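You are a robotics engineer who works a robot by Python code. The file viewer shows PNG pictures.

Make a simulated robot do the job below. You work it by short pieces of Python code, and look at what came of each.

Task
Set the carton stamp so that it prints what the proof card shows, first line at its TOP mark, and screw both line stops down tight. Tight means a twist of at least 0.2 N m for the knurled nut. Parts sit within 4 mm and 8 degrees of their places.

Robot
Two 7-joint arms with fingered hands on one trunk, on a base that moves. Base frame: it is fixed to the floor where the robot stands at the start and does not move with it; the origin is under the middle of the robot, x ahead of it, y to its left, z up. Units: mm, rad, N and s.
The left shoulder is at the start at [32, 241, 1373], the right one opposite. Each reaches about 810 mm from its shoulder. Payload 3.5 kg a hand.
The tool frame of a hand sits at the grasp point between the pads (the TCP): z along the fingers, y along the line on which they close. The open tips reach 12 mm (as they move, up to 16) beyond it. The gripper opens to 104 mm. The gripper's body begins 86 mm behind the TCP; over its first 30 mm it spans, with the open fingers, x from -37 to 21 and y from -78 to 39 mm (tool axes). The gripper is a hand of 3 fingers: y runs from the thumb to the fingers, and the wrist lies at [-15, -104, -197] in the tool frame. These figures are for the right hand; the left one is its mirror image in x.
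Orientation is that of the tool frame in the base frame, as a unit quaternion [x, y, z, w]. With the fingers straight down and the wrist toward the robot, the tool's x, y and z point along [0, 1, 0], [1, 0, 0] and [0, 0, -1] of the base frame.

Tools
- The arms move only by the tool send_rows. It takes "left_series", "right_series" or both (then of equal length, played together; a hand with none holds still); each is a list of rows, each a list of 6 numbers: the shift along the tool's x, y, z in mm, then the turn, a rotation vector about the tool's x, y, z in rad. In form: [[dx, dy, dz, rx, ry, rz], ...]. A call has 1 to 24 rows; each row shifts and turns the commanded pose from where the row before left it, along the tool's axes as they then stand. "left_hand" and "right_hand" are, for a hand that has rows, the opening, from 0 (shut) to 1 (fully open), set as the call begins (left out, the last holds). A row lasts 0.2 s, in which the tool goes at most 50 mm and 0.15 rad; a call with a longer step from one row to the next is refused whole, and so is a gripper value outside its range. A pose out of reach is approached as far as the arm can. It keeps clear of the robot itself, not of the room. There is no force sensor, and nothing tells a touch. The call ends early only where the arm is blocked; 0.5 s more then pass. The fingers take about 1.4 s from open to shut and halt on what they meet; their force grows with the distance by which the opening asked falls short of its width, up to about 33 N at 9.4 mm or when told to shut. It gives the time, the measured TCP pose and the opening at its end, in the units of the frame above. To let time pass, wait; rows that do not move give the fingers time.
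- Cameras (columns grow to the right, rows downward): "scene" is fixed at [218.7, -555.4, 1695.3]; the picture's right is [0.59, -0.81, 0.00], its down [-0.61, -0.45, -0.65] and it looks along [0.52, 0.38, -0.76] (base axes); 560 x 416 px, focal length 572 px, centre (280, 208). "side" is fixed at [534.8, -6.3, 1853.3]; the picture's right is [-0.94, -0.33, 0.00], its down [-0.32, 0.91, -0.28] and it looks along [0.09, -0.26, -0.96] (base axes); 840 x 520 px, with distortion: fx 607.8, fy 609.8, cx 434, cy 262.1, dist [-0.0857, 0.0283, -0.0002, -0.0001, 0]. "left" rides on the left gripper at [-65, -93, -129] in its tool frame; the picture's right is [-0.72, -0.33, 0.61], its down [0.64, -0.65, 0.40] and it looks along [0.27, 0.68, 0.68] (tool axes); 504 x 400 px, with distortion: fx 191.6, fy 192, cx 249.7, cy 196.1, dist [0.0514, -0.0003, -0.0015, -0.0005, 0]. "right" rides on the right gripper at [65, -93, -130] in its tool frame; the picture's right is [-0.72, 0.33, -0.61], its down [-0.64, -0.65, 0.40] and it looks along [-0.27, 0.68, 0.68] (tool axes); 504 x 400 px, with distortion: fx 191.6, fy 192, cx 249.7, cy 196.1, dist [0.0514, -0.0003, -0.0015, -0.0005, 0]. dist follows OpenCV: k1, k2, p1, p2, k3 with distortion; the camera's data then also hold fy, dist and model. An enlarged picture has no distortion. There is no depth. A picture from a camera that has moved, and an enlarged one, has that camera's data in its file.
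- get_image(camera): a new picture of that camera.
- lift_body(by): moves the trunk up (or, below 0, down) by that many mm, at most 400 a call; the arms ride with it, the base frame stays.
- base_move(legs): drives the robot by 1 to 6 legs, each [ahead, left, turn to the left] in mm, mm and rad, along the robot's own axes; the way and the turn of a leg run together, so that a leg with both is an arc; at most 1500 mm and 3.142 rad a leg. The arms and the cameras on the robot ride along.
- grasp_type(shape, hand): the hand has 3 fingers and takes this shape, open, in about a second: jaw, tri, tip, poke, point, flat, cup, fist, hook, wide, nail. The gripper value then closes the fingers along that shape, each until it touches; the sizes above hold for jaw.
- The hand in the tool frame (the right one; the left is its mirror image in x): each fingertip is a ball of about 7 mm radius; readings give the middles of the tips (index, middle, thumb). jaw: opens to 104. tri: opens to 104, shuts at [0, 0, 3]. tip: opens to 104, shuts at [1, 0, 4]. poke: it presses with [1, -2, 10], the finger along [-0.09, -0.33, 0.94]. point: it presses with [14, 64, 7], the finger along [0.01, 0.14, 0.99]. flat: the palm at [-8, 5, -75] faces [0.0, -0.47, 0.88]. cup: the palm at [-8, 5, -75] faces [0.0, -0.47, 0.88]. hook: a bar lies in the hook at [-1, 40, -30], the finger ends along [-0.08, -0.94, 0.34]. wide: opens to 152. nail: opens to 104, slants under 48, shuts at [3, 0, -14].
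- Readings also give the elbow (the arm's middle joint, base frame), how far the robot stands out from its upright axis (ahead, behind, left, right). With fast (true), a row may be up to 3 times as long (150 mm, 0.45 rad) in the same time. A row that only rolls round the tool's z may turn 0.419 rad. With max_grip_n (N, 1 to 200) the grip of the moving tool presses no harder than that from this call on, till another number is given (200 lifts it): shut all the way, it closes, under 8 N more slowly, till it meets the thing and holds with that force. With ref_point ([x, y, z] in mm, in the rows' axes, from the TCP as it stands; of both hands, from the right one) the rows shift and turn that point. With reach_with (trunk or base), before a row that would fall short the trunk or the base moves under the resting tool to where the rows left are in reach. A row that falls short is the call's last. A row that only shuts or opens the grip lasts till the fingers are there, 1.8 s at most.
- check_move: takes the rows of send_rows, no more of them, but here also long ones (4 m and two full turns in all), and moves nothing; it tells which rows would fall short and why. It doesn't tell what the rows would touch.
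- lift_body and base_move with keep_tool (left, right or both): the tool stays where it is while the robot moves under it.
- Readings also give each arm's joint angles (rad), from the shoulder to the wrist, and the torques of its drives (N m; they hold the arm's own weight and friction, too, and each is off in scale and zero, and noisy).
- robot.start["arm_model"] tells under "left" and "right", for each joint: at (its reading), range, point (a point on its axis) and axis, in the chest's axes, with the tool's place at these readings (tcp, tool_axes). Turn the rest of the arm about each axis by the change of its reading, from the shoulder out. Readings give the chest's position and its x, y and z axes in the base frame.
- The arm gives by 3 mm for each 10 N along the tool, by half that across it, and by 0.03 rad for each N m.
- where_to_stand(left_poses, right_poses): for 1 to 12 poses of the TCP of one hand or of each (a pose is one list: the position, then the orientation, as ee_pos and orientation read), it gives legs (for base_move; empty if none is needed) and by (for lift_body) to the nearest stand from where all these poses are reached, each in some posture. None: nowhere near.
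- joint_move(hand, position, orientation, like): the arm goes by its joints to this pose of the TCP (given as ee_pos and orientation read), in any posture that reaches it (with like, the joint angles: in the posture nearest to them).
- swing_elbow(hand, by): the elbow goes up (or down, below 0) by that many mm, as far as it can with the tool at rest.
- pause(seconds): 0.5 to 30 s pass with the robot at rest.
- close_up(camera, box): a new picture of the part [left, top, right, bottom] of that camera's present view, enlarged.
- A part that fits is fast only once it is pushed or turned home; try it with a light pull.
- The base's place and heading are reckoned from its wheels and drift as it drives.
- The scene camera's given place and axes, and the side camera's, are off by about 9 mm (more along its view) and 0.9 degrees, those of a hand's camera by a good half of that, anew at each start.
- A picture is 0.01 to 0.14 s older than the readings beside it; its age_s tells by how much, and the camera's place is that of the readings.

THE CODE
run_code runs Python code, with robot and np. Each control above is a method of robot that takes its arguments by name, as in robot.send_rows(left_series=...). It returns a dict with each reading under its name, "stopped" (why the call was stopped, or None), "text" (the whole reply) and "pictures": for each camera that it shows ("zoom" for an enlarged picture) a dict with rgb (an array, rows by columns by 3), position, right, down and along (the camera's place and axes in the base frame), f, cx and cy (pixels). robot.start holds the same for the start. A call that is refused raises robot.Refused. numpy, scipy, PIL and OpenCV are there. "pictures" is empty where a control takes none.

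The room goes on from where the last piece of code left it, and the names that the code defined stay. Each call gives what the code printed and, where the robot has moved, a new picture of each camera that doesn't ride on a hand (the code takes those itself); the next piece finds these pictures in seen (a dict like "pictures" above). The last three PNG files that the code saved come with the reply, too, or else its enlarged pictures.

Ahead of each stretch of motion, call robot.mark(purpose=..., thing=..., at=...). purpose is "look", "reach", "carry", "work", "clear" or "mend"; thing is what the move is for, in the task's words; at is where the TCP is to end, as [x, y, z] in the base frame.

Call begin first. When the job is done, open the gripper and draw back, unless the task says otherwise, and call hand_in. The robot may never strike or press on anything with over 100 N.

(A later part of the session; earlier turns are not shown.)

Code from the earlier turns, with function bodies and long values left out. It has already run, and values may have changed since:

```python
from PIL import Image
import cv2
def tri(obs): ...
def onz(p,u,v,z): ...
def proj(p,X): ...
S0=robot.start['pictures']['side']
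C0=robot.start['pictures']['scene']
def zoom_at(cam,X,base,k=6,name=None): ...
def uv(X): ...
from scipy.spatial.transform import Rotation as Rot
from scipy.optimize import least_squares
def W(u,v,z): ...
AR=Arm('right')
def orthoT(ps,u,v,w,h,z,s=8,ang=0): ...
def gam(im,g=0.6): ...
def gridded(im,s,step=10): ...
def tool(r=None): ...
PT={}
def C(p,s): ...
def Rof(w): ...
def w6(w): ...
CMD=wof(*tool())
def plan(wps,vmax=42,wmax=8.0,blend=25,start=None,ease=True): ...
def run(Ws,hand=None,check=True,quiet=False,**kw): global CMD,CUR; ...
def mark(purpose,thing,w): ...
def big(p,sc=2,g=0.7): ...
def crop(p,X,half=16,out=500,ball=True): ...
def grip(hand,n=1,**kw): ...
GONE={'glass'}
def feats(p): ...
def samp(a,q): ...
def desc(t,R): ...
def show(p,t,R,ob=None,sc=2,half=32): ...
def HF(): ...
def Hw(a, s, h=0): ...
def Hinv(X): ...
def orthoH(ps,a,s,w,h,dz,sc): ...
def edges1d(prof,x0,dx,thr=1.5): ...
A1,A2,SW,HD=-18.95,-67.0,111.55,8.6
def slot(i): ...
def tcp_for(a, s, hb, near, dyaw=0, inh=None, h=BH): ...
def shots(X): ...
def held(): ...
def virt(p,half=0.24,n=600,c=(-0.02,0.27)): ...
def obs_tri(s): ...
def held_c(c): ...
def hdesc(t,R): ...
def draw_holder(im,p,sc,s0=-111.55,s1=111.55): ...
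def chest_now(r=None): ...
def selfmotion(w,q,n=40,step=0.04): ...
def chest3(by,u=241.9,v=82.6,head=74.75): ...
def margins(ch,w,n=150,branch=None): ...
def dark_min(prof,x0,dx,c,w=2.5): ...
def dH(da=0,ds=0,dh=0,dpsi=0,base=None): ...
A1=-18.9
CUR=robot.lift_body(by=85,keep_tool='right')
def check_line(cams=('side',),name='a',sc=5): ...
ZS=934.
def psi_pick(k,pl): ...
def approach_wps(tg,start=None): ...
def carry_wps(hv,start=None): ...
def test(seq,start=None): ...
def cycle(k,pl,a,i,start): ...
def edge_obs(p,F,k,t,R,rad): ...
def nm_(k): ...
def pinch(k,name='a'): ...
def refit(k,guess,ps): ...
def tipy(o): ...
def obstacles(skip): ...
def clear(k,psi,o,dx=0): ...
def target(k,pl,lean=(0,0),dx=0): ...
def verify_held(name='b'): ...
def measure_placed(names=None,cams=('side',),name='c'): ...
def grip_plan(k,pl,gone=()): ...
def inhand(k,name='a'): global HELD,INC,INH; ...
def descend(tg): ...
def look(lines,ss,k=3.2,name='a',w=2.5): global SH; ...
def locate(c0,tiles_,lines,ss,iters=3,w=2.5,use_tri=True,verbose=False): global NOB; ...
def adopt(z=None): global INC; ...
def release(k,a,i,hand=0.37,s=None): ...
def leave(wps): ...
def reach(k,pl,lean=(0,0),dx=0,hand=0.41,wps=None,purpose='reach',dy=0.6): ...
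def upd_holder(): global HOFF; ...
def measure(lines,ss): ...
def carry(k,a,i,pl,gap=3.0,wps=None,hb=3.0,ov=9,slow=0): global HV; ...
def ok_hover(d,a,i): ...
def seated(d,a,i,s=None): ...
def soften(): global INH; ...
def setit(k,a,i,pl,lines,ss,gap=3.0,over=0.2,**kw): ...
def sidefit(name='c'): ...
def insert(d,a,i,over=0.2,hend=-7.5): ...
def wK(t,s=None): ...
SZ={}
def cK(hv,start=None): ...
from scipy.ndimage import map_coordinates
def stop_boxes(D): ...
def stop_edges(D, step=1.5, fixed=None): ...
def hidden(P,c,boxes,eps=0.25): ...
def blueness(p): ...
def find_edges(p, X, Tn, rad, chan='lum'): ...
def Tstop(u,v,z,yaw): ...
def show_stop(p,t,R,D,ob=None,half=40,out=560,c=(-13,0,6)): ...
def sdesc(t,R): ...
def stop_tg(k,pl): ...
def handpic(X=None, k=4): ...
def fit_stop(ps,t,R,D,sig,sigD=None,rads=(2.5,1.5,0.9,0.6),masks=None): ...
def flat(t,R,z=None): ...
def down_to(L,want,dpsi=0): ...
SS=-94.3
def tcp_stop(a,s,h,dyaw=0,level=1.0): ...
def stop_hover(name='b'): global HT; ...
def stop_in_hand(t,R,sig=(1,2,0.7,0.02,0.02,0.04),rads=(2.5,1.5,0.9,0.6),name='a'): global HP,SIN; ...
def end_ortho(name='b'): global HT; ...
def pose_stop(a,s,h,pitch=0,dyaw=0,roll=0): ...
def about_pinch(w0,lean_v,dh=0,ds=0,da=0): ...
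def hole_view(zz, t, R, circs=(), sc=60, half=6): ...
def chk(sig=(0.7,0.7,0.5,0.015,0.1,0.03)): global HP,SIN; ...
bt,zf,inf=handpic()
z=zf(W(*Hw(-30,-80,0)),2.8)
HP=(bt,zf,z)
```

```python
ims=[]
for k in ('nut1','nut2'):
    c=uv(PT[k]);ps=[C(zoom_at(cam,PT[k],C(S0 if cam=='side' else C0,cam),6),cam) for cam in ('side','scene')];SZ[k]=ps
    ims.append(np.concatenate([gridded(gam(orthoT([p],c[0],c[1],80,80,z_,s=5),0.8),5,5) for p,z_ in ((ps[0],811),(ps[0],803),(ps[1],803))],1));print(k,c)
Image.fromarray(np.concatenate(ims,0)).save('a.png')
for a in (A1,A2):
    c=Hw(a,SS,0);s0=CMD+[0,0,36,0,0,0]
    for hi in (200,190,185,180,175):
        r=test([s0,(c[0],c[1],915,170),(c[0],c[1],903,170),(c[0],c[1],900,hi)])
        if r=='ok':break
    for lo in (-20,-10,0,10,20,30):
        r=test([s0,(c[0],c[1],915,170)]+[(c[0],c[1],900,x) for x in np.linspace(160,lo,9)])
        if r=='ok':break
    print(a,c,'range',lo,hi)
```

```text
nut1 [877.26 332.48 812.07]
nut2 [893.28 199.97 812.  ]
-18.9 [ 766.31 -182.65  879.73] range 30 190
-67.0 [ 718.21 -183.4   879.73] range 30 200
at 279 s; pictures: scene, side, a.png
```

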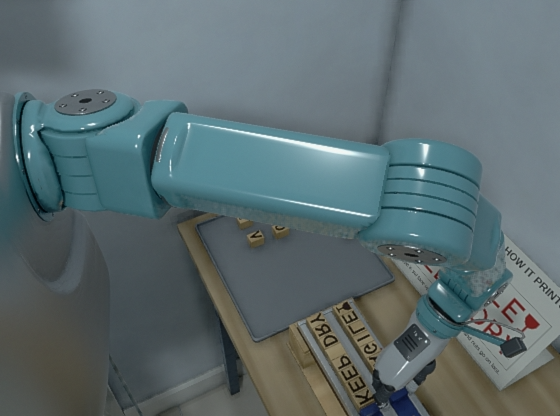

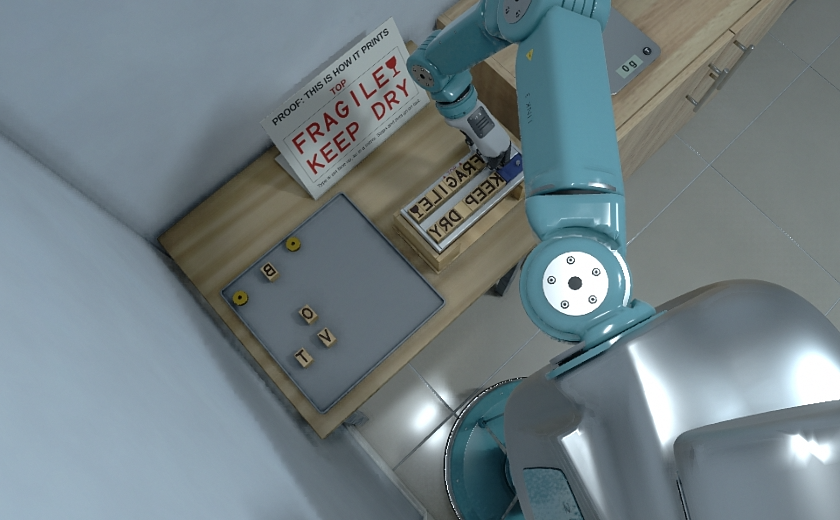

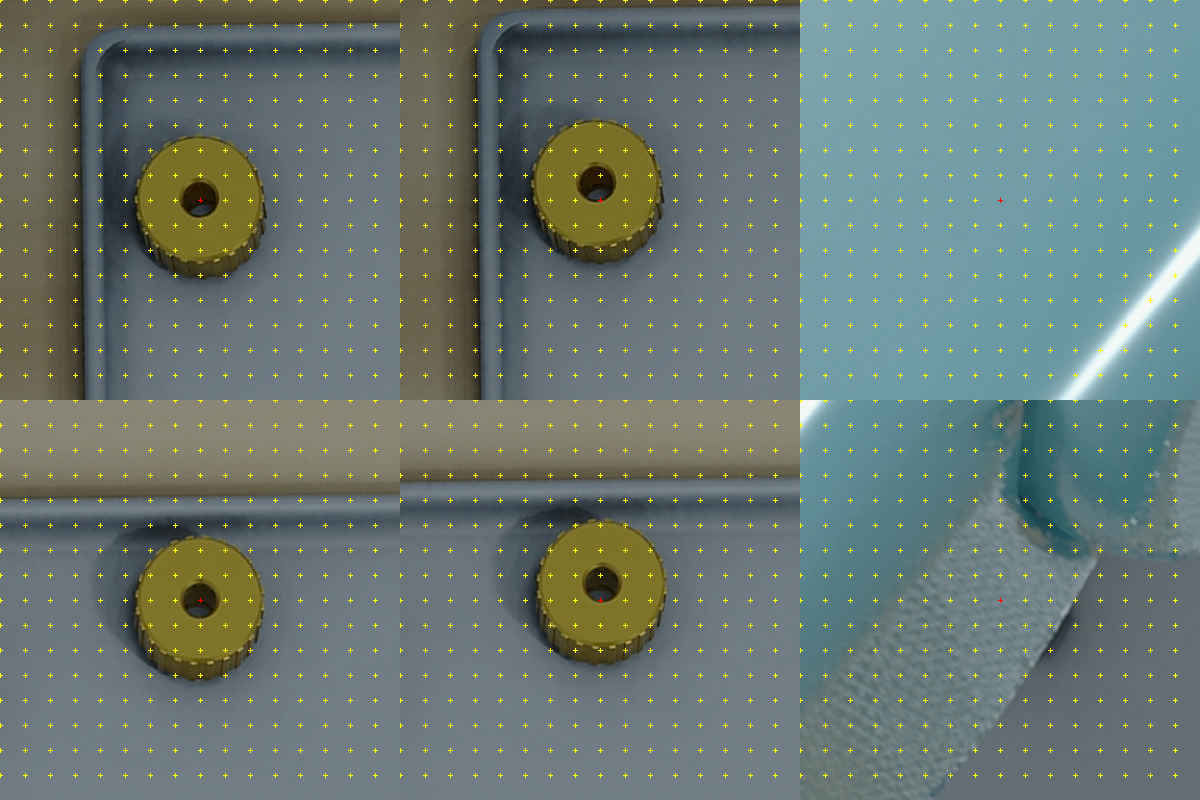

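```python
c=uv(PT['nut2']);tg=w6((c[0],c[1],817.5,80));t=tg-np.array([1.8,-0.8,-0.7,0.15,0.1,0.2]);pre=t+[0,0,24,0,0,0]
rise=np.array([CMD+[0,0,9,0,0,0],CMD+[0,0,24,-1,0.4,0]]);u2=rise[-1].copy();u2[2]=ZS+4;u2[3]=180;u2[4:]=0
m=u2+(t-u2)*0.66;m[2]=ZS;m[3]=100;top=t+[0,0,48,1,0,0]
P=plan([u2,m,top,pre],blend=20,start=rise[-1]);print(P.round())
mark('reach','knurled nut',tg);run(np.vstack([rise,P]));print(CUR['right_joint angles'],uv(CUR['right_elbow']).round())
bt,zf,inf=handpic();zn=zf(PT['nut2']-[0,0,4],6);Image.fromarray(crop(zn,PT['nut2'],24,800,False)).save('a.png')
try: upd_holder()
except Exception as e: print('holder not tracked',e)
check_line(('side',),'b')
```

```text
[[ 762. -139.  936.  179.   -0.    0.]
 [ 770. -118.  938.  171.   -0.   -0.]
 [ 779.  -96.  937.  163.   -0.   -0.]
 [ 787.  -74.  937.  155.   -0.   -0.]
 [ 795.  -52.  936.  148.   -0.   -0.]
 [ 804.  -30.  936.  140.   -0.   -0.]
 [ 812.   -8.  936.  132.   -0.   -0.]
 [ 820.   14.  935.  125.   -0.   -0.]
 [ 829.   36.  935.  117.   -0.   -0.]
 [ 837.   58.  934.  109.   -0.   -0.]
 [ 846.   82.  932.  101.   -0.   -0.]
 [ 859.  115.  916.   95.   -0.   -0.]
 [ 871.  148.  897.   89.   -0.   -0.]
 [ 884.  182.  877.   84.   -0.   -0.]
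 [ 891.  201.  856.   80.   -0.   -0.]
 [ 891.  201.  842.   80.   -0.   -0.]]
t284.3 n 18 at [893.74 201.77 843.5   79.89   0.11   0.02] err [2.26 1.   1.3  0.04 0.21 0.22] w 34.6 [-0.5, 24.5, 3.5] [0.7, -24.6, 3.5]
[2.78, 2.419, -2.564, 1.311, 1.344, -0.93, -0.92] [ 666.  -60. 1112.]
holder not tracked too many indices for array: array is 1-dimensional, but 2 were indexed
at 284 s; pictures: scene, side, a.png, b.png
```

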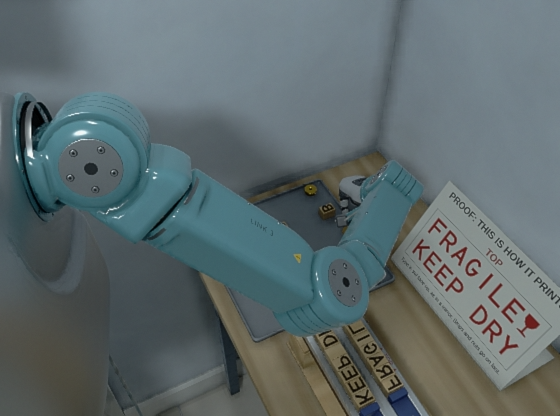

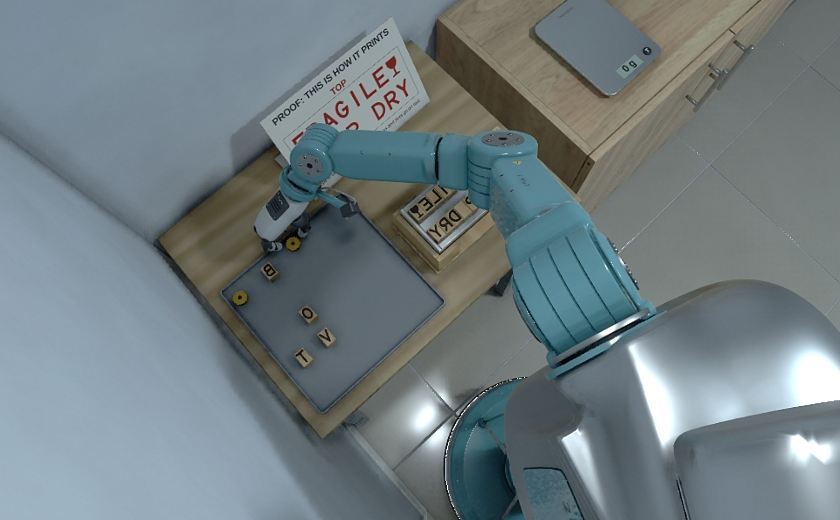

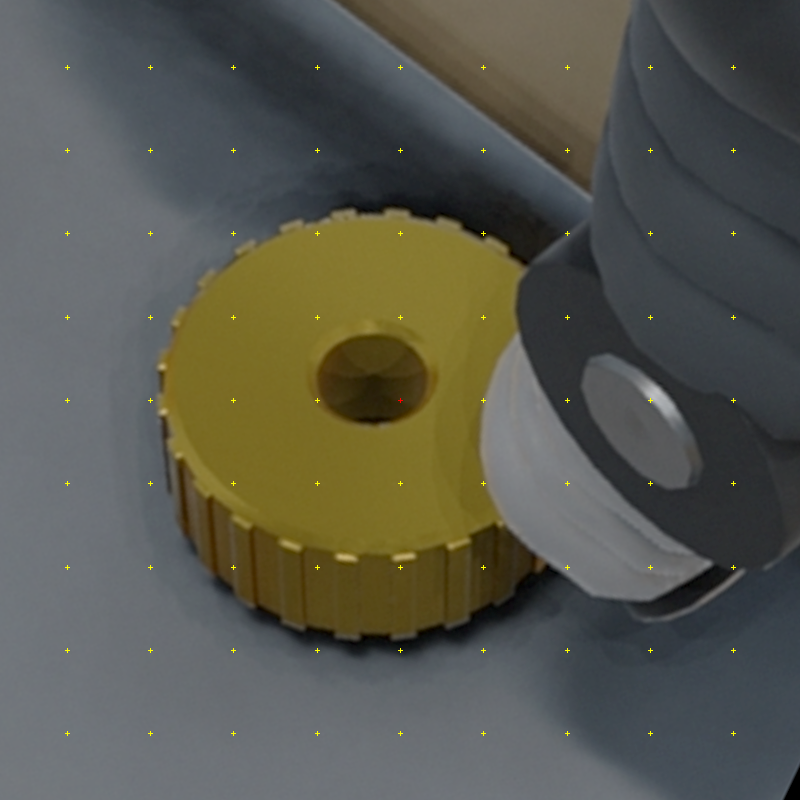

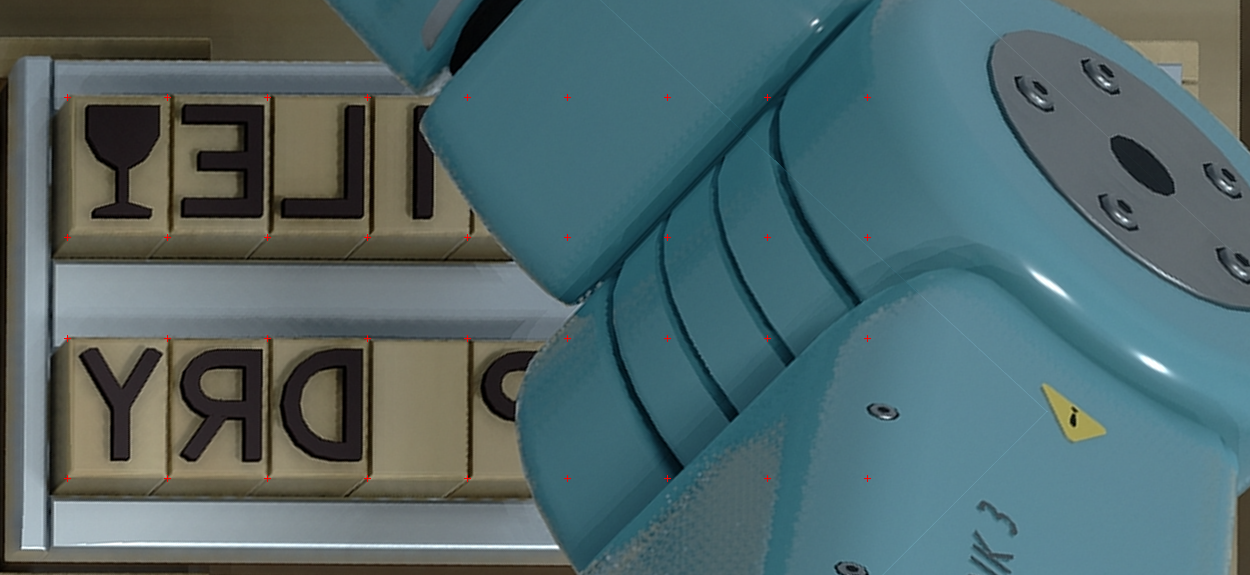

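```python
def yel(p):
    if '_y' not in p:
        im=cv2.GaussianBlur(p['rgb'].astype(np.float32),(0,0),0.9);p['_y']=((im[...,0]+im[...,1])/2-im[...,2])/((im[...,0]+im[...,1])/2+im[...,2]+14);p['_l']=np.log(im[...,:2].mean(2)+6)
    return p['_y'],p['_l']
def nut_pts(t,R,D,c):
    Rn,Hn,rh=D;v=R.T@(c-t);az=np.arctan2(v[1],v[0]);P=[];N=[];K=[]
    for a in np.radians(np.arange(100,261,2.5))+az:P.append([Rn*np.cos(a),Rn*np.sin(a),-0.7]);N.append([np.cos(a),np.sin(a),0]);K.append(0)
    for a in np.radians(np.arange(-78,79,2.5))+az:P.append([Rn*np.cos(a),Rn*np.sin(a),-Hn]);N.append([np.cos(a),np.sin(a),0]);K.append(1)
    for a in np.radians(np.arange(0,360,12))+az:P.append([rh*np.cos(a),rh*np.sin(a),-0.6]);N.append([np.cos(a),np.sin(a),0]);K.append(2)
    return np.array(P),np.array(N),np.array(K)
def fit_nut(ps,t,R,D,sig,sigD=(1e-4,)*3,rads=(2.5,1.5,0.9,0.6),thr=0.3):
    x=np.zeros(8);sg=np.r_[sig,sigD];D=np.array(D,float)
    def un(x):x=x*sg;return t+x[:3],R@Rot.from_rotvec([x[3],x[4],0]).as_matrix(),D+x[5:]
    for rad in rads:
        t1,R1,D1=un(x);obs=[]
        for p in ps:
            Y,L=yel(p);P,N,K=nut_pts(t1,R1,D1,p['position']);X=t1+P@R1.T;q=proj(p,X);tg=proj(p,X+np.cross([0,0,1.],N)@R1.T*0.3)-q;tg/=np.linalg.norm(tg,axis=1)[:,None]
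            n=np.c_[tg[:,1],-tg[:,0]];n*=np.sign(((proj(p,X+N@R1.T*0.3)-q)*n).sum(1))[:,None];ppm=p['f']/((X-p['position'])@p['along'])
            o=np.linspace(-1,1,41)[None]*(rad*ppm)[:,None];S=q[:,None]+o[...,None]*n[:,None]
            y=map_coordinates(Y,[S[...,1],S[...,0]],order=1,mode='nearest');l=map_coordinates(L,[S[...,1],S[...,0]],order=1,mode='nearest')
            g=np.where((K==2)[:,None],np.gradient(l,axis=1),-np.gradient(y,axis=1))/(rad/20);i=g.argmax(1);ar=np.arange(len(X))
            ok=(i>1)&(i<39)&(g[ar,i]>np.where(K==2,0.35,0.22))&np.where(K==2,y[:,-1]>thr,(y[:,0]>thr*0.7)&(y[:,-1]<y[:,0]-0.12))
            obs.append((q+o[ar,i][:,None]*n,n,ppm,ok,K,(t1.copy(),R1.copy())))
        def f(x):
            t1,R1,D1=un(x);r=[]
            for p,(q,n,ppm,ok,K,(t0,R0)) in zip(ps,obs):
                P=nut_pts(t0,R0,D1,p['position'])[0];e=((proj(p,t1+P@R1.T)-q)*n).sum(1)/ppm/np.where(K==2,0.12,0.25)/max(1,rad);r.append(e[ok])
            r=np.concatenate(r);return np.r_[0.6*np.sign(r)*np.sqrt(np.log1p(r*r)),x]
        x=least_squares(f,x).x
    return (*un(x),obs,[[int((o[3]&(o[4]==k)).sum()) for k in range(3)] for o in obs])
def show_nut(p,t,R,D,ob=None,half=22,out=560):
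    X=t-R[:,2]*4;cq=proj(p,X);hp=half*p['f']/((X-p['position'])@p['along']);k=out/2/hp
    M=np.float32([[k,0,out/2-cq[0]*k],[0,k,out/2-cq[1]*k]]);im=np.ascontiguousarray(cv2.warpAffine(gam(p['rgb'],0.7),M,(out,out),flags=cv2.INTER_CUBIC))
    for q in proj(p,t+nut_pts(t,R,D,p['position'])[0]@R.T):cv2.circle(im,tuple(np.round((q-cq)*k+out/2).astype(int).tolist()),1,(255,0,0),-1)
    if ob is not None:
        for q in ob[0][ob[3]]:cv2.circle(im,tuple(np.round((q-cq)*k+out/2).astype(int).tolist()),1,(0,255,0),-1)
    return im
zs=C(zoom_at('side',PT['nut2'],C(S0,'side'),6),'side');I3=np.eye(3)
tn,Rn,Dn,obs,inf=fit_nut([zs],PT['nut2'],I3,(12.7,9.5,3.3),(2,2,0.01,1e-4,1e-4),(0.5,2,0.4));print('side',uv(tn),Dn,inf);im1=show_nut(zs,tn,Rn,Dn,obs[0])
t0=onz(zn,*proj(zn,PT['nut2']),812)+W(-0.5,2,0)
tn,Rn,Dh,obs,inf=fit_nut([zn],t0,I3,Dn,(2,2,3,1e-4,1e-4),(0.02,1,0.3),rads=(3,2.5,1.5,0.9,0.6));print('hand',uv(tn),Dh,inf);im2=show_nut(zn,tn,Rn,Dh,obs[0])
p,R=tool();print('in tool',R.T@(tn-p))
Image.fromarray(np.concatenate([im1,im2],1)).save('a.png')
```

```text
side [893.06 200.09 812.  ] [13.22  7.16  3.37] [[63, 37, 29]]
hand [893.92 202.93 811.17] [13.21  8.7   3.36] [[51, 49, 30]]
in tool [-0.04  1.2  32.33]
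at 284 s; pictures: a.png
```

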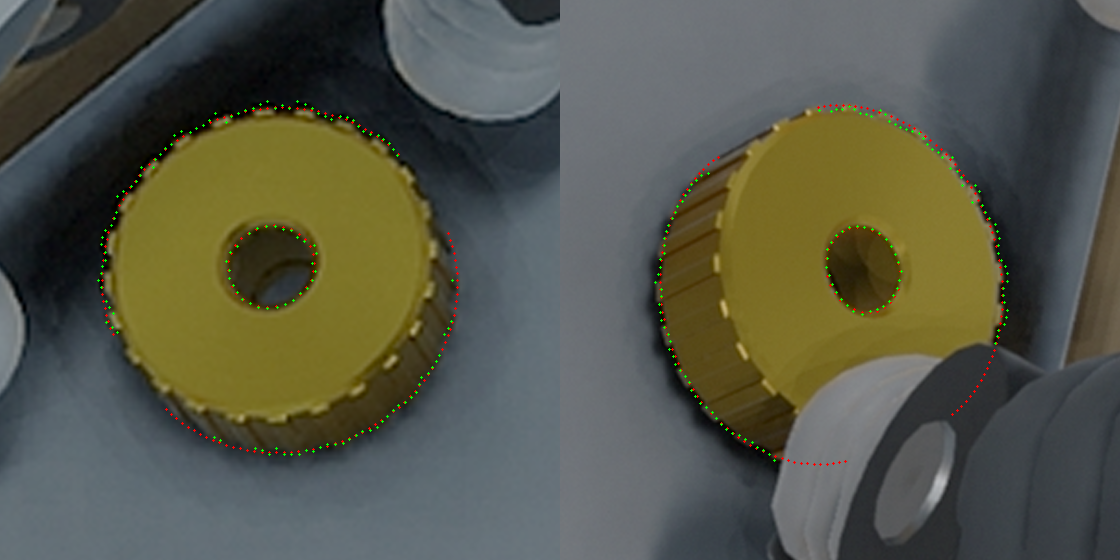

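```python
DN=np.array([12.95,9.2,3.3])
def nut_meas(t0,sig=(2,2,1.5,1e-4,1e-4),rads=(2.5,1.5,0.9,0.6),side=False,name='a',R0=None):
    global HP
    bt,zf,inf=handpic();zn=zf(t0-[0,0,4],6);HP=(bt,zf,zn)
    tn,Rn,_,obs,inf=fit_nut([zn],t0,I3 if R0 is None else R0,DN,sig,rads=rads);ims=[show_nut(zn,tn,Rn,DN,obs[0])];p,R=tool()
    print('nut',uv(tn),'in tool',R.T@(tn-p),'tilt',np.degrees(uv(Rn[:,2])[:2]),inf)
    if side:
        zs=C(zoom_at('side',tn,C(S0,'side'),6),'side')
        ts,Rs_,_,obs,inf=fit_nut([zs],tn,Rn,DN+[0.2,-1,0],(2,2,0.01,1e-4,1e-4));print('side',uv(ts),inf);ims.append(show_nut(zs,ts,Rs_,DN,obs[0]))
    if name:Image.fromarray(np.concatenate(ims,1)).save(name+'.png')
    return tn,Rn
p,R=tool();L=R.T@(onz(zn,*proj(zn,tn),811.8)-p);print(L)
down_to(L,(0.2,0.2,5.5))
tn,Rn=nut_meas(onz(zn,*proj(zn,tn),811.8),side=True)
```

```text
[ 0.21  0.82 31.7 ]
move [  0.04   0.6  -26.2 ]
t285.9 n 4 at [893.43 201.27 814.6   79.89   0.    -0.  ] err [ 1.91 -0.1  -1.4   0.04  0.1   0.2 ] w 34.5 [-0.5, 24.5, 3.5] [-0.6, -24.8, 2.2]
nut [892.53 201.68 810.5 ] in tool [0.96 0.24 4.1 ] tilt [-0.  0.] [[51, 48, 30]]
side [893.9  200.06 810.5 ] [[65, 36, 28]]
at 286 s; pictures: scene, side, a.png
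```

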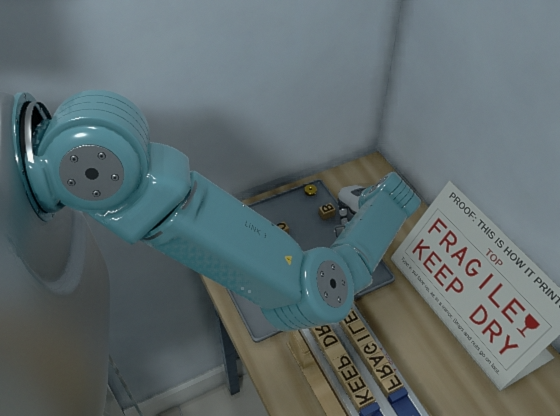

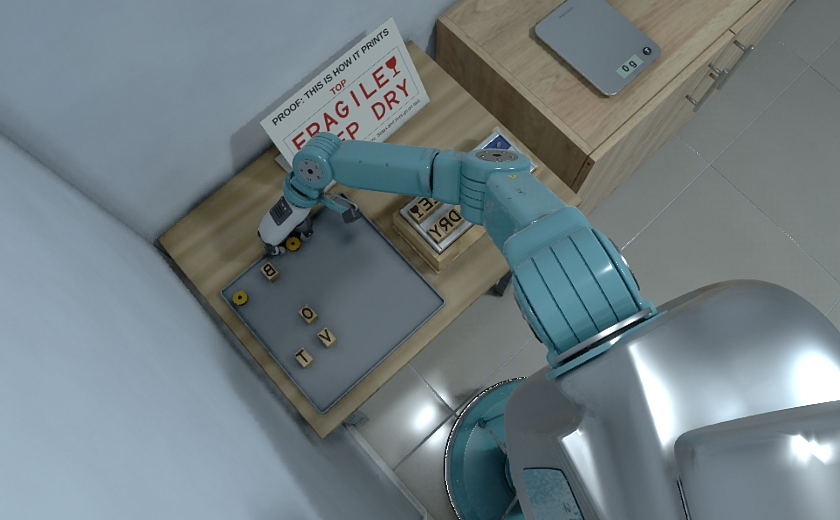

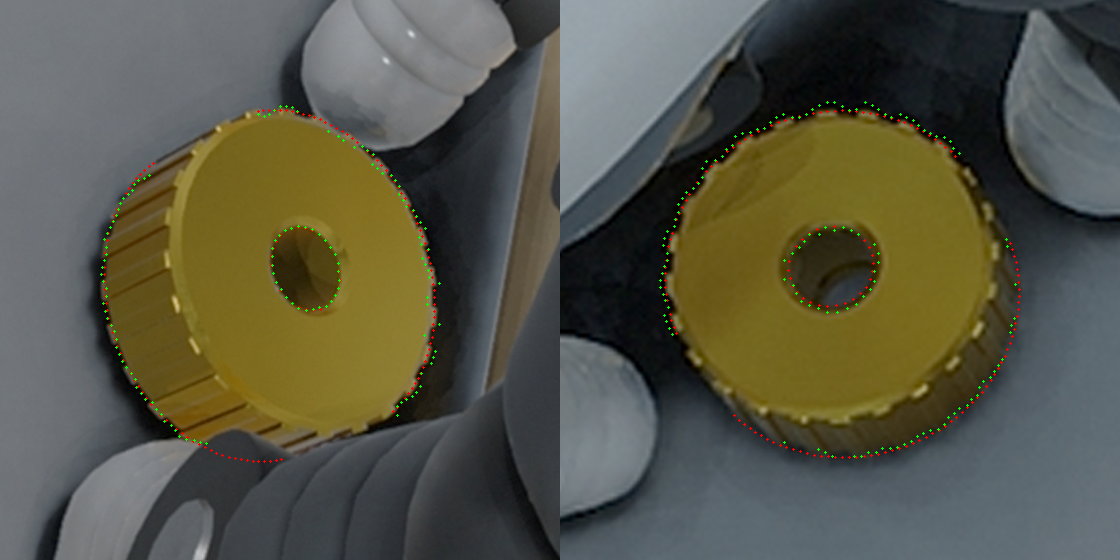

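```python
grip(0.0,max_grip_n=15);GONE.add('nut2')
tn,Rn=nut_meas(tn,sig=(2,2,0.5,0.01,0.01),side=True)
p,R=tool();NIN=(R.T@(tn-p),R.T@Rn)
for a in (A2,):
    c=Hw(a,SS,0);up=CMD+[0,0,45,0,0,0];m=w6((830,85,ZS,100))
    for psi in (100,130,160,185):
        print(psi,test([up,m,(c[0],c[1],ZS,psi),(c[0],c[1],900,psi)]+[(c[0],c[1],900,x) for x in np.linspace(psi,185,3)[1:]]+[(c[0],c[1],900,x) for x in np.linspace(160,30,6)]))
```

```text
t286.6 n 1 at [893.17 201.13 814.9   79.89   0.1    0.13] err [ 1.64 -0.24 -1.1   0.04  0.2   0.33] w 23.8 [0.0, 18.7, 3.4] [-0.4, -19.7, 3.2]
nut [892.66 201.86 810.33] in tool [0.62 0.64 4.57] tilt [-0.03  0.4 ] [[52, 38, 30]]
side [893.98 200.11 810.33] [[65, 37, 28]]
100 (array([ 718., -183.,  900.,   82.,    0.,    0.]), 'joint 2, 3 at its end (1 is at the shoulder)', ' short by 2.0 mm and 0.227 rad')
130 (array([ 718., -183.,  900.,   82.,    0.,    0.]), 'joint 2, 3 at its end (1 is at the shoulder)', ' short by 2.0 mm and 0.244 rad')
160 (array([ 718., -183.,  900.,   82.,    0.,    0.]), 'joint 2, 3 at its end (1 is at the shoulder)', ' short by 2.0 mm and 0.244 rad')
185 (array([ 718., -183.,  900.,   82.,    0.,    0.]), 'joint 2, 3 at its end (1 is at the shoulder)', ' short by 2.0 mm and 0.244 rad')
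at 287 s; pictures: scene, side, a.png
```

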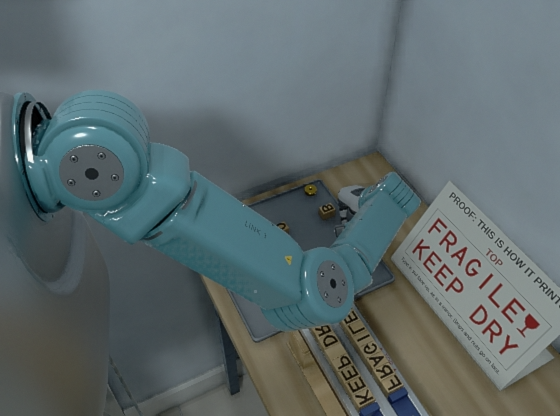

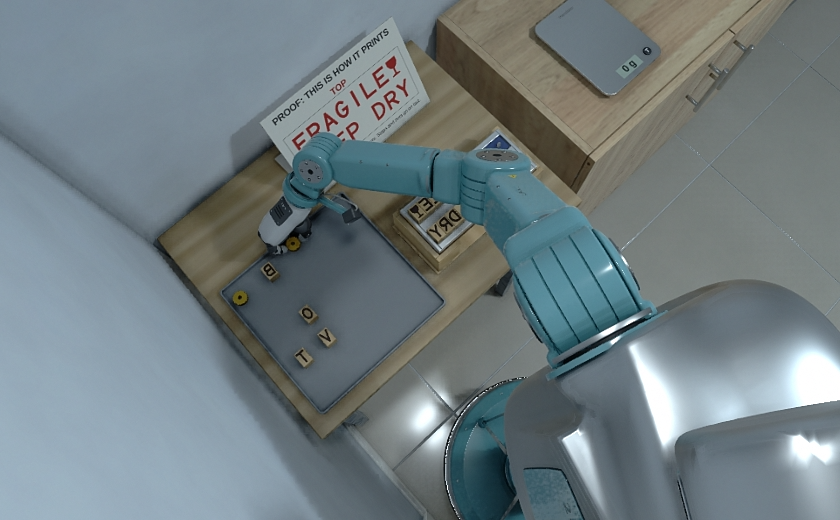

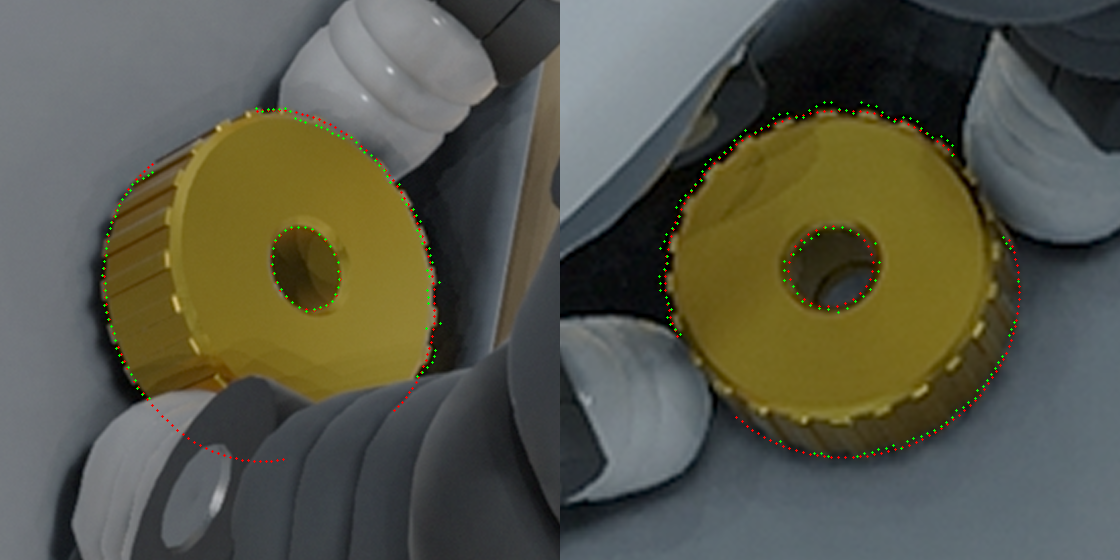

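```python
q=np.array(CUR['right_joint angles']);pc,Rc=chest_now();print(q,uv(pc),uv(pc+Rc@AR.fk(q)[2][1]))
def family(w,q0,n=130,step=0.1):
    P_=Rc.T@(W(*w[:3])-pc);Rr=Rc.T@Rof(w);q2,ok=AR.ik(P_,Rr,q0,200,-9.0);L=[];prev=None
    if not ok:return []
    for i in range(n):
        pp_,RR,ps,ax=AR.fk(q2);J=np.r_[np.cross(ax,pp_-ps).T/300,ax.T];nv=np.linalg.svd(J)[2][-1]
        if prev is not None:nv=nv*np.sign(nv@prev)
        prev=nv;q2,ok=AR.ik(P_,Rr,q2+nv*step,20,-9.0)
        if ok:L.append((q2.copy(),uv(pc+Rc@AR.fk(q2)[2][3])))
    return L
def wrapq(q):
    m=AR.rng.mean(1);return (q-m+np.pi)%(2*np.pi)-np.pi+m
rng=np.random.default_rng(0)
def sols(w,n=120):
    P_=Rc.T@(W(*w[:3])-pc);Rr=Rc.T@Rof(w);S=[]
    for i in range(n):
        q2,ok=AR.ik(P_,Rr,AR.rng[:,0]+rng.random(7)*(AR.rng[:,1]-AR.rng[:,0]),60,0.02)
        if ok:S.append((q2,uv(pc+Rc@AR.fk(q2)[2][3]),np.minimum(q2-AR.rng[:,0],AR.rng[:,1]-q2).min()))
    return S
c=Hw(-43,SS,0)
for psi in (-30,0,30,60,90,120,150,180,210,240):
    S=sols(w6((c[0],c[1],900,psi)),70);G={}
    for q2,el,mg in S:
        if el[2]<1050:continue
        key=(q2[1]>1.67,q2[5]>0)
        if key not in G or mg>G[key][2]:G[key]=(q2,el,mg)
    for key in sorted(G):print(psi,[int(k) for k in key],G[key][0].round(2),G[key][1].round(),round(G[key][2],2))
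```

```text
[ 2.87  2.47 -2.57  1.2   1.31 -0.94 -1.02] [ 244.15  103.33 1319.2 ] [ 481.36   58.94 1318.15]
-30 [0, 0] [ 1.99  1.47  2.13  2.09 -0.37 -1.15 -2.35] [ 776.  -11. 1306.] 0.42
-30 [0, 1] [-0.02  1.66 -2.07  2.09  2.77  1.11  0.68] [ 770.  -34. 1322.] 0.09
-30 [1, 1] [ 0.52  1.72 -2.54  2.09  2.77  1.08  0.58] [ 762.  -54. 1335.] 0.02
0 [0, 0] [-0.43  1.55 -1.84  1.95 -0.74 -1.36 -2.6 ] [ 766.  -43. 1292.] 0.41
0 [0, 1] [-0.84  1.55 -1.43  1.95  2.4   1.36  0.54] [ 765.  -44. 1293.] 0.31
30 [0, 0] [-0.77 -0.18  1.59  1.74  1.33 -1.15 -0.92] [ 398. -149. 1115.] 0.22
30 [0, 1] [2.57 1.67 1.33 1.74 2.07 1.5  0.34] [ 758.  -57. 1276.] 0.39
30 [1, 0] [ 2.88  1.68  1.    1.74 -1.04 -1.53 -2.78] [ 759.  -51. 1269.] 0.09
30 [1, 1] [1.9  1.68 2.06 1.74 2.02 1.43 0.31] [ 755.  -69. 1290.] 0.51
60 [0, 0] [-0.79 -0.    1.61  1.51  1.48 -1.46 -1.43] [ 448. -167. 1119.] 0.36
60 [0, 1] [-1.12  1.43 -1.23  1.51  1.68  1.48  0.12] [ 750.  -77. 1283.] 0.03
60 [1, 1] [2.1  1.71 1.82 1.51 1.7  1.49 0.12] [ 750.  -75. 1281.] 0.51
90 [0, 0] [-0.79  0.18  1.6   1.31  1.46 -1.75 -1.87] [ 503. -174. 1126.] 0.26
90 [0, 1] [-0.79  1.44 -1.6   1.31  1.41  1.52 -0.08] [ 752.  -69. 1273.] 0.37
90 [1, 1] [ 2.13  1.71  1.8   1.31  1.37  1.49 -0.08] [ 750.  -75. 1279.] 0.52
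120 [0, 0] [-0.35  1.47 -2.02  1.2  -2.02 -1.48  2.81] [ 759.  -52. 1272.] 0.19
120 [0, 1] [-0.64  1.48 -1.69  1.21  1.08  1.45 -0.31] [ 758.  -57. 1277.] 0.51
120 [1, 0] [ 2.79  1.67  1.12  1.2  -2.02 -1.48  2.81] [ 759.  -52. 1271.] 0.18
120 [1, 1] [ 1.81  1.69  2.25  1.21  0.96  1.38 -0.27] [ 754.  -70. 1290.] 0.31
150 [0, 0] [-1.03  0.47  1.16  1.23  1.52 -1.84 -2.61] [ 576. -197. 1187.] 0.13
150 [0, 1] [-0.36  1.57 -1.83  1.23  0.71  1.26 -0.54] [ 767.  -38. 1295.] 0.73
150 [1, 0] [ 1.72  2.44 -2.37  1.23  2.11 -1.42 -2.72] [ 626. -204. 1276.] 0.12
150 [1, 1] [ 1.73  2.45 -2.36  1.23 -1.05  1.43  0.43] [ 624. -205. 1274.] 0.11
180 [0, 0] [ 1.78  1.41  2.31  1.38 -2.6  -1.02  2.3 ] [ 780.    9. 1304.] 0.26
180 [0, 1] [ 2.64  1.46  1.61  1.38  0.32  0.96 -0.7 ] [ 774.  -18. 1322.] 0.32
180 [1, 0] [ 1.79  2.46 -2.3   1.38  1.72 -1.56 -2.92] [ 624. -203. 1263.] 0.09
180 [1, 1] [-0.46  1.68 -1.56  1.38  0.31  0.96 -0.69] [ 774.  -19. 1323.] 0.69
210 [0, 0] [ 0.79  0.67  2.31  1.6  -1.59 -1.38  1.47] [ 714.  136. 1140.] 0.26
210 [0, 1] [ 0.6   0.54  2.21  1.6   1.74  1.59 -1.65] [ 681.  122. 1099.] 0.36
210 [1, 0] [ 0.27  1.81 -1.99  1.6   2.63 -0.68  2.69] [ 765.  -40. 1359.] 0.23
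210 [1, 1] [ 0.09  1.79 -1.86  1.6  -0.42  0.66 -0.52] [ 768.  -30. 1357.] 0.71
240 [0, 0] [ 1.03  0.65  2.36  1.83 -1.51 -0.88  0.9 ] [ 720.  177. 1174.] 0.21
240 [0, 1] [ 2.21  1.26  2.09  1.83 -0.55  0.22 -0.65] [ 783.   45. 1345.] 0.48
240 [1, 0] [-0.37  1.83 -1.45  1.83  2.05 -0.36  2.92] [ 776.    3. 1363.] 0.08
240 [1, 1] [ 0.09  1.84 -1.79  1.83 -1.28  0.47 -0.1 ] [ 767.  -28. 1371.] 0.68
at 287 s; pictures: none, as the robot has not moved
```

```python
Ss=C(seen['side'],'side');Cc=C(seen['scene'],'scene')
print('table far corners',uv(onz(Ss,160,243,797)),uv(onz(Cc,378,152,797)),uv(onz(Ss,418,42,797)))
print('cabinet corner on z',[ (z_,uv(onz(Ss,590,155,z_)).round()) for z_ in (800,850,900,950)],'card top',uv(tri([(Ss,262,121),(Cc,450,181)])[0]))
HP_T=np.array([[0,0,17],[0,25,10],[0,-25,10],[-37,-78,-86],[21,-78,-86],[-37,39,-86],[21,39,-86],[-28,-68,-40],[24,45,-40],[65,-93,-130]],float);HP_R=np.array([5,8,8,3,3,3,3,3,3,26.])
def body(q):
    p_,R_,ps,ax=AR.fk(q);P=[p_+R_@x for x in HP_T];r=list(HP_R)
    for f in np.linspace(0,1,5):P.append(ps[3]+(ps[5]-ps[3])*f);r.append(68 if f in(0,1) else 50)
    P.append(ps[6]);r.append(50)
    return np.array([uv(pc+Rc@x) for x in P]),np.array(r)
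def boxd(P,lo,hi): return np.linalg.norm(np.maximum(np.maximum(np.array(lo)-P,P-np.array(hi)),0),axis=1)
def clear(q):
    P,r=body(q)
    return np.min([boxd(P,(935,-215,700),(1100,125,985))-r,1015-P[:,0]-r,392-P[:,1]-r,boxd(P,(670,-225,700),(810,50,897))-r,P[:,2]-825-r,boxd(P,(560,-1500,0),(1100,-290,960))-r])
def joint_path(q0,q1,n=40):
    Q=np.linspace(q0,q1,n);T=np.array([uv(pc+Rc@AR.fk(q)[0]) for q in Q]);d=(T[-1]-T[0]);L=np.linalg.norm(d);f=np.clip((T-T[0])@d/L**2,0,1)
    return min(clear(q) for q in Q),np.linalg.norm(T-T[0]-f[:,None]*d,axis=1).max(),min(T[0,2],T[-1,2])-T[:,2].min(),T
def ikw(w,q0,m=0.0):
    return AR.ik(Rc.T@(W(*w[:3])-pc),Rc.T@Rof(w),q0,100,m)
res=[]
for st in ((860,190,900,80),(800,150,930,90),(780,80,950,110),(760,0,950,150)):
    q0=q.copy()
    for w in np.linspace(CMD,w6(st),8):q0,ok=ikw(w,q0)
    for psi in (150,180,210):
        for zt in (935,970):
            w=w6((718,-183,zt,psi))
            for q1,el,mg in sols(w,40):
                if q1[5]<0.2 or el[2]<1150 or q1[2]>0.5:continue
                cl,dev,sink,T=joint_path(q0,q1,24);res.append((round(cl),round(dev),round(sink),st,psi,zt,q1.round(2),round(mg,2),round(np.abs(q1-q0).max(),2)))
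res=[r for r in res if r[0]>15 and r[1]<190 and r[2]<45]
for r in sorted(res,key=lambda r:-r[7])[:25]:print(r)
```

```text
table far corners [1066.15  383.92  797.  ] [1075.3   379.15  797.  ] [1072.58 -261.04  797.  ]
cabinet corner on z [(800, array([ 658., -338.,  800.])), (850, array([ 649., -310.,  850.])), (900, array([ 640., -282.,  900.])), (950, array([ 631., -254.,  950.]))] card top [1030.32  115.51  969.73]
at 287 s; pictures: none, as the robot has not moved
```

```python
def clear(q):
    P,r=body(q)
    card=np.min([boxd(P,(935+k*19,-215,700),(1100,125,835+k*35)) for k in range(5)],0)
    return np.min([card-r,1065-P[:,0]-r,392-P[:,1]-r,boxd(P,(670,-225,700),(810,50,897))-r,P[:,2]-825-r,boxd(P,(600,-1500,0),(1100,-280,910))-r])
END={}
for psi in (120,150,180,210):
    for zt in (935,975):
        w=w6((718,-183,zt,psi));S=[s for s in sols(w,60) if s[0][5]>0.2 and s[1][2]>1100];END[psi,zt]=S
res=[]
for st in ((885,195,880,80),(800,150,930,90),(780,80,950,110),(760,0,950,150),(718,-183,960,150)):
    q0=q.copy()
    for w in np.linspace(CMD,w6(st),8):q0,ok=ikw(w,q0)
    print(st,q0.round(2),ok,round(clear(q0)))
    for (psi,zt),S in END.items():
        for q1,el,mg in S:
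            cl,dev,sink,T=joint_path(q0,q1,16);res.append((round(cl),round(dev),round(sink),st,psi,zt,q1.round(2),round(mg,2),round(np.abs(q1-q0).max(),2)))
print(len(res))
for r in sorted(res,key=lambda r:-min(r[0],20)+max(0,r[1]-190)+max(0,r[2]-45)-r[7]*10)[:30]:print(r)
```

```text
(885, 195, 880, 80) [ 2.71  2.44 -2.45  1.48  1.29 -1.03 -0.82] True 33
(800, 150, 930, 90) [ 2.37  2.57 -2.26  1.9   1.39 -1.11 -0.83] True 70
(780, 80, 950, 110) [ 2.17  2.57 -2.12  1.85  1.69 -1.28 -1.3 ] True 35
(760, 0, 950, 150) [ 2.12  2.51 -2.09  1.71  1.74 -1.7  -1.99] True 31
(718, -183, 960, 150) [ 1.51  2.56 -2.21  1.49  2.15 -1.43 -2.65] True 41
890
(20, 194, 13, (800, 150, 930, 90), 150, 975, array([-0.18,  1.8 , -2.06,  1.52,  0.65,  1.24, -0.65]), np.float64(0.51), np.float64(2.55))
(20, 167, 38, (800, 150, 930, 90), 120, 975, array([ 1.04,  2.32, -2.54,  1.48, -0.01,  1.11,  0.23]), np.float64(0.02), np.float64(2.22))
(15, 182, 10, (800, 150, 930, 90), 120, 975, array([-0.44,  1.66, -2.04,  1.48,  1.07,  1.54, -0.48]), np.float64(0.47), np.float64(2.8))
(19, 167, 38, (800, 150, 930, 90), 120, 975, array([ 1.04,  2.32, -2.54,  1.48, -0.  ,  1.11,  0.23]), np.float64(0.02), np.float64(2.22))
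(16, 179, 20, (800, 150, 930, 90), 150, 975, array([ 0.2 ,  1.87, -2.29,  1.52,  0.48,  1.17, -0.53]), np.float64(0.27), np.float64(2.28))
(17, 178, 27, (800, 150, 930, 90), 150, 975, array([ 0.79,  2.13, -2.44,  1.52, -0.06,  1.09, -0.13]), np.float64(0.12), np.float64(2.2))
(18, 194, 16, (800, 150, 930, 90), 180, 975, array([ 0.64,  2.12, -2.23,  1.66, -0.43,  0.97, -0.23]), np.float64(0.34), np.float64(2.08))
(16, 177, 27, (800, 150, 930, 90), 150, 975, array([ 0.74,  2.09, -2.44,  1.52,  0.01,  1.09, -0.18]), np.float64(0.12), np.float64(2.2))
(15, 182, 26, (800, 150, 930, 90), 150, 975, array([ 0.89,  2.19, -2.43,  1.52, -0.2 ,  1.11, -0.02]), np.float64(0.14), np.float64(2.21))
(20, 201, 10, (800, 150, 930, 90), 150, 975, array([-0.3 ,  1.79, -1.97,  1.52,  0.69,  1.26, -0.67]), np.float64(0.59), np.float64(2.67))
(11, 172, 14, (800, 150, 930, 90), 120, 975, array([-0.27,  1.67, -2.18,  1.48,  1.05,  1.52, -0.47]), np.float64(0.38), np.float64(2.64))
(22, 199, 10, (800, 150, 930, 90), 210, 975, array([ 0.83,  2.25, -2.14,  1.86, -1.13,  1.  , -0.07]), np.float64(0.32), np.float64(2.52))
(20, 202, 10, (800, 150, 930, 90), 150, 975, array([-0.33,  1.78, -1.96,  1.52,  0.7 ,  1.26, -0.68]), np.float64(0.61), np.float64(2.7))
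(22, 200, 10, (800, 150, 930, 90), 210, 975, array([ 0.67,  2.19, -2.1 ,  1.86, -1.01,  0.89, -0.14]), np.float64(0.38), np.float64(2.4))
(13, 190, 25, (800, 150, 930, 90), 120, 975, array([ 1.29,  2.54, -2.36,  1.48, -0.47,  1.18,  0.57]), np.float64(0.02), np.float64(2.29))
(13, 190, 25, (800, 150, 930, 90), 120, 975, array([ 1.29,  2.54, -2.36,  1.48, -0.47,  1.18,  0.56]), np.float64(0.02), np.float64(2.29))
(12, 189, 25, (800, 150, 930, 90), 120, 975, array([ 1.29,  2.54, -2.36,  1.48, -0.46,  1.18,  0.56]), np.float64(0.03), np.float64(2.29))
(12, 189, 26, (800, 150, 930, 90), 120, 975, array([ 1.28,  2.53, -2.37,  1.48, -0.45,  1.18,  0.55]), np.float64(0.03), np.float64(2.29))
(11, 184, 29, (800, 150, 930, 90), 120, 975, array([ 1.23,  2.49, -2.41,  1.48, -0.36,  1.15,  0.49]), np.float64(0.08), np.float64(2.26))
(11, 185, 28, (800, 150, 930, 90), 120, 975, array([ 1.24,  2.5 , -2.4 ,  1.48, -0.39,  1.16,  0.5 ]), np.float64(0.06), np.float64(2.27))
(11, 188, 26, (800, 150, 930, 90), 120, 975, array([ 1.27,  2.53, -2.37,  1.48, -0.43,  1.17,  0.54]), np.float64(0.04), np.float64(2.28))
(11, 187, 27, (800, 150, 930, 90), 120, 975, array([ 1.26,  2.52, -2.38,  1.48, -0.43,  1.17,  0.53]), np.float64(0.04), np.float64(2.28))
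(13, 197, 14, (800, 150, 930, 90), 180, 975, array([ 0.97,  2.27, -2.25,  1.66, -0.77,  1.11,  0.01]), np.float64(0.3), np.float64(2.22))
(23, 206, 10, (800, 150, 930, 90), 210, 975, array([ 0.41,  2.11, -2.02,  1.86, -0.79,  0.75, -0.29]), np.float64(0.46), np.float64(2.18))
(14, 200, 22, (780, 80, 950, 110), 120, 975, array([-0.27,  1.67, -2.18,  1.48,  1.05,  1.52, -0.47]), np.float64(0.38), np.float64(2.8))
(24, 208, 10, (800, 150, 930, 90), 210, 975, array([ 0.34,  2.09, -1.99,  1.86, -0.72,  0.72, -0.34]), np.float64(0.47), np.float64(2.11))
(10, 196, 20, (800, 150, 930, 90), 150, 975, array([ 1.17,  2.39, -2.34,  1.52, -0.6 ,  1.22,  0.26]), np.float64(0.18), np.float64(2.33))
(25, 210, 10, (800, 150, 930, 90), 210, 975, array([ 0.25,  2.07, -1.95,  1.86, -0.65,  0.69, -0.4 ]), np.float64(0.49), np.float64(2.12))
(10, 197, 45, (780, 80, 950, 110), 120, 975, array([ 1.04,  2.32, -2.54,  1.48, -0.  ,  1.11,  0.23]), np.float64(0.02), np.float64(2.39))
(10, 197, 45, (780, 80, 950, 110), 120, 975, array([ 1.04,  2.32, -2.54,  1.48, -0.01,  1.11,  0.23]), np.float64(0.02), np.float64(2.39))
at 287 s; pictures: none, as the robot has not moved
```

```python
for psi in (25,33,42):
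    S=sols(w6((877,332,816,psi)),80);S=[s for s in S if s[0][5]>0]
    S.sort(key=lambda s:-s[2]);print(psi,[(s[0].round(2),s[1].round(),round(s[2],2),round(clear(s[0]))) for s in S[:1]+[s for s in S if s[0][2]<0][:1]])
END={}
for (u_,v_,zt) in ((718,-183,960),(700,-170,1000),(670,-150,980)):
    for psi in (120,150,180):
        w=w6((u_,v_,zt,psi));END[(u_,v_,zt,psi)]=[s for s in sols(w,70) if s[0][5]>0.2 and s[1][2]>1100 and s[0][2]<0 and s[2]>0.25]
res=[]
for st in ((800,150,930,90),(760,170,930,90),(720,170,930,90),(760,170,900,100),(760,170,930,70),(740,120,960,80),(800,200,900,90)):
    q0=q.copy();okk=True
    for w in np.linspace(CMD,w6(st),8):q0,ok=ikw(w,q0);okk&=ok
    print(st,q0.round(2),okk,test([CMD+[0,0,40,0,0,0],st]))
    if not okk:continue
    for e_,S in END.items():
        for q1,el,mg in S:
            cl,dev,sink,T=joint_path(q0,q1,16);res.append((round(cl),round(dev),round(sink),st,e_,q1.round(2),round(float(mg),2),round(float(np.abs(q1-q0).max()),2)))
for r in sorted(res,key=lambda r:-min(r[0],60)+2*max(0,r[1]-180)+2*max(0,r[2]-35)-r[6]*30)[:16]:print(r)
```

```text
25 [(array([ 0.97, -0.13,  1.79,  1.38,  2.73,  0.72,  2.24]), array([ 534.,  289., 1128.]), np.float64(0.13), -31), (array([ 1.38,  1.06, -2.43,  1.38, -2.73,  0.63, -0.85]), array([ 767.,  138., 1257.]), np.float64(0.13), -31)]
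33 [(array([1.24, 0.03, 2.2 , 1.38, 2.77, 0.7 , 1.6 ]), array([ 585.,  312., 1188.]), np.float64(0.09), -31), (array([ 0.74,  1.2 , -1.49,  1.38, -2.77,  0.64, -1.38]), array([ 766.,   71., 1215.]), np.float64(0.09), -31)]
42 [(array([-0.01,  0.61,  0.18,  1.36, -2.77,  0.83, -2.73]), array([ 656.,   24., 1073.]), np.float64(0.1), -31), (array([ 0.7 ,  1.22, -1.46,  1.36, -2.79,  0.5 , -1.5 ]), array([ 767.,   64., 1217.]), np.float64(0.07), -31)]
(800, 150, 930, 90) [ 2.37  2.57 -2.26  1.9   1.39 -1.11 -0.83] True ok
(760, 170, 930, 90) [ 2.3   2.57 -2.34  2.05  1.3  -1.01 -0.67] True ok
(720, 170, 930, 90) [ 2.18  2.57 -2.4   2.19  1.23 -0.89 -0.54] True ok
(760, 170, 900, 100) [ 2.4   2.57 -2.41  1.91  1.38 -1.08 -0.94] True ok
(760, 170, 930, 70) [ 2.19  2.57 -2.4   2.18  0.97 -0.84 -0.1 ] True ok
(740, 120, 960, 80) [ 1.86  2.56 -2.23  2.24  1.34 -0.69 -0.44] True ok
(800, 200, 900, 90) [ 2.55  2.53 -2.43  1.82  1.26 -1.07 -0.76] True ok
(35, 131, 7, (740, 120, 960, 80), (700, -170, 1000, 150), array([-0.44,  1.87, -1.89,  1.67,  0.71,  1.24, -0.75]), 0.67, 2.29)
(44, 151, 2, (740, 120, 960, 80), (700, -170, 1000, 180), array([-0.81,  1.99, -1.53,  1.8 ,  0.62,  1.  , -1.08]), 0.34, 2.66)
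(37, 137, 3, (740, 120, 960, 80), (670, -150, 980, 180), array([-0.4 ,  2.  , -1.69,  1.93,  0.39,  0.77, -0.88]), 0.57, 2.25)
(40, 147, 1, (740, 120, 960, 80), (670, -150, 980, 180), array([-0.73,  2.  , -1.5 ,  1.93,  0.6 ,  0.84, -1.06]), 0.42, 2.59)
(35, 133, 4, (740, 120, 960, 80), (670, -150, 980, 180), array([-0.25,  2.01, -1.78,  1.93,  0.28,  0.75, -0.79]), 0.56, 2.11)
(36, 133, 7, (740, 120, 960, 80), (700, -170, 1000, 180), array([-0.02,  2.05, -1.94,  1.8 ,  0.09,  0.87, -0.65]), 0.51, 1.87)
(41, 132, 5, (740, 120, 960, 80), (700, -170, 1000, 180), array([ 0.64,  2.25, -2.15,  1.8 , -0.55,  0.97, -0.12]), 0.32, 1.89)
(38, 131, 7, (740, 120, 960, 80), (700, -170, 1000, 180), array([ 0.36,  2.14, -2.09,  1.8 , -0.26,  0.89, -0.36]), 0.42, 1.6)
(37, 131, 8, (740, 120, 960, 80), (700, -170, 1000, 180), array([ 0.31,  2.13, -2.07,  1.8 , -0.21,  0.88, -0.4 ]), 0.44, 1.57)
(28, 123, 10, (740, 120, 960, 80), (670, -150, 980, 150), array([-0.36,  1.89, -1.88,  1.81,  0.71,  1.09, -0.77]), 0.68, 2.21)
(31, 125, 11, (740, 120, 960, 80), (700, -170, 1000, 150), array([-0.2 ,  1.91, -2.04,  1.67,  0.62,  1.19, -0.67]), 0.53, 2.05)
(38, 120, 4, (740, 120, 960, 80), (670, -150, 980, 180), array([ 0.76,  2.27, -2.19,  1.93, -0.72,  0.9 ,  0.06]), 0.29, 2.06)
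(37, 119, 5, (740, 120, 960, 80), (670, -150, 980, 180), array([ 0.74,  2.26, -2.19,  1.93, -0.7 ,  0.88,  0.04]), 0.3, 2.04)
(31, 123, 7, (740, 120, 960, 80), (670, -150, 980, 180), array([ 0.22,  2.08, -2.03,  1.93, -0.14,  0.73, -0.42]), 0.48, 1.63)
(31, 123, 7, (740, 120, 960, 80), (670, -150, 980, 180), array([ 0.27,  2.1 , -2.05,  1.93, -0.19,  0.74, -0.38]), 0.47, 1.59)
(34, 119, 6, (740, 120, 960, 80), (670, -150, 980, 180), array([ 0.62,  2.21, -2.17,  1.93, -0.57,  0.83, -0.06]), 0.35, 1.91)
at 287 s; pictures: scene, side
```

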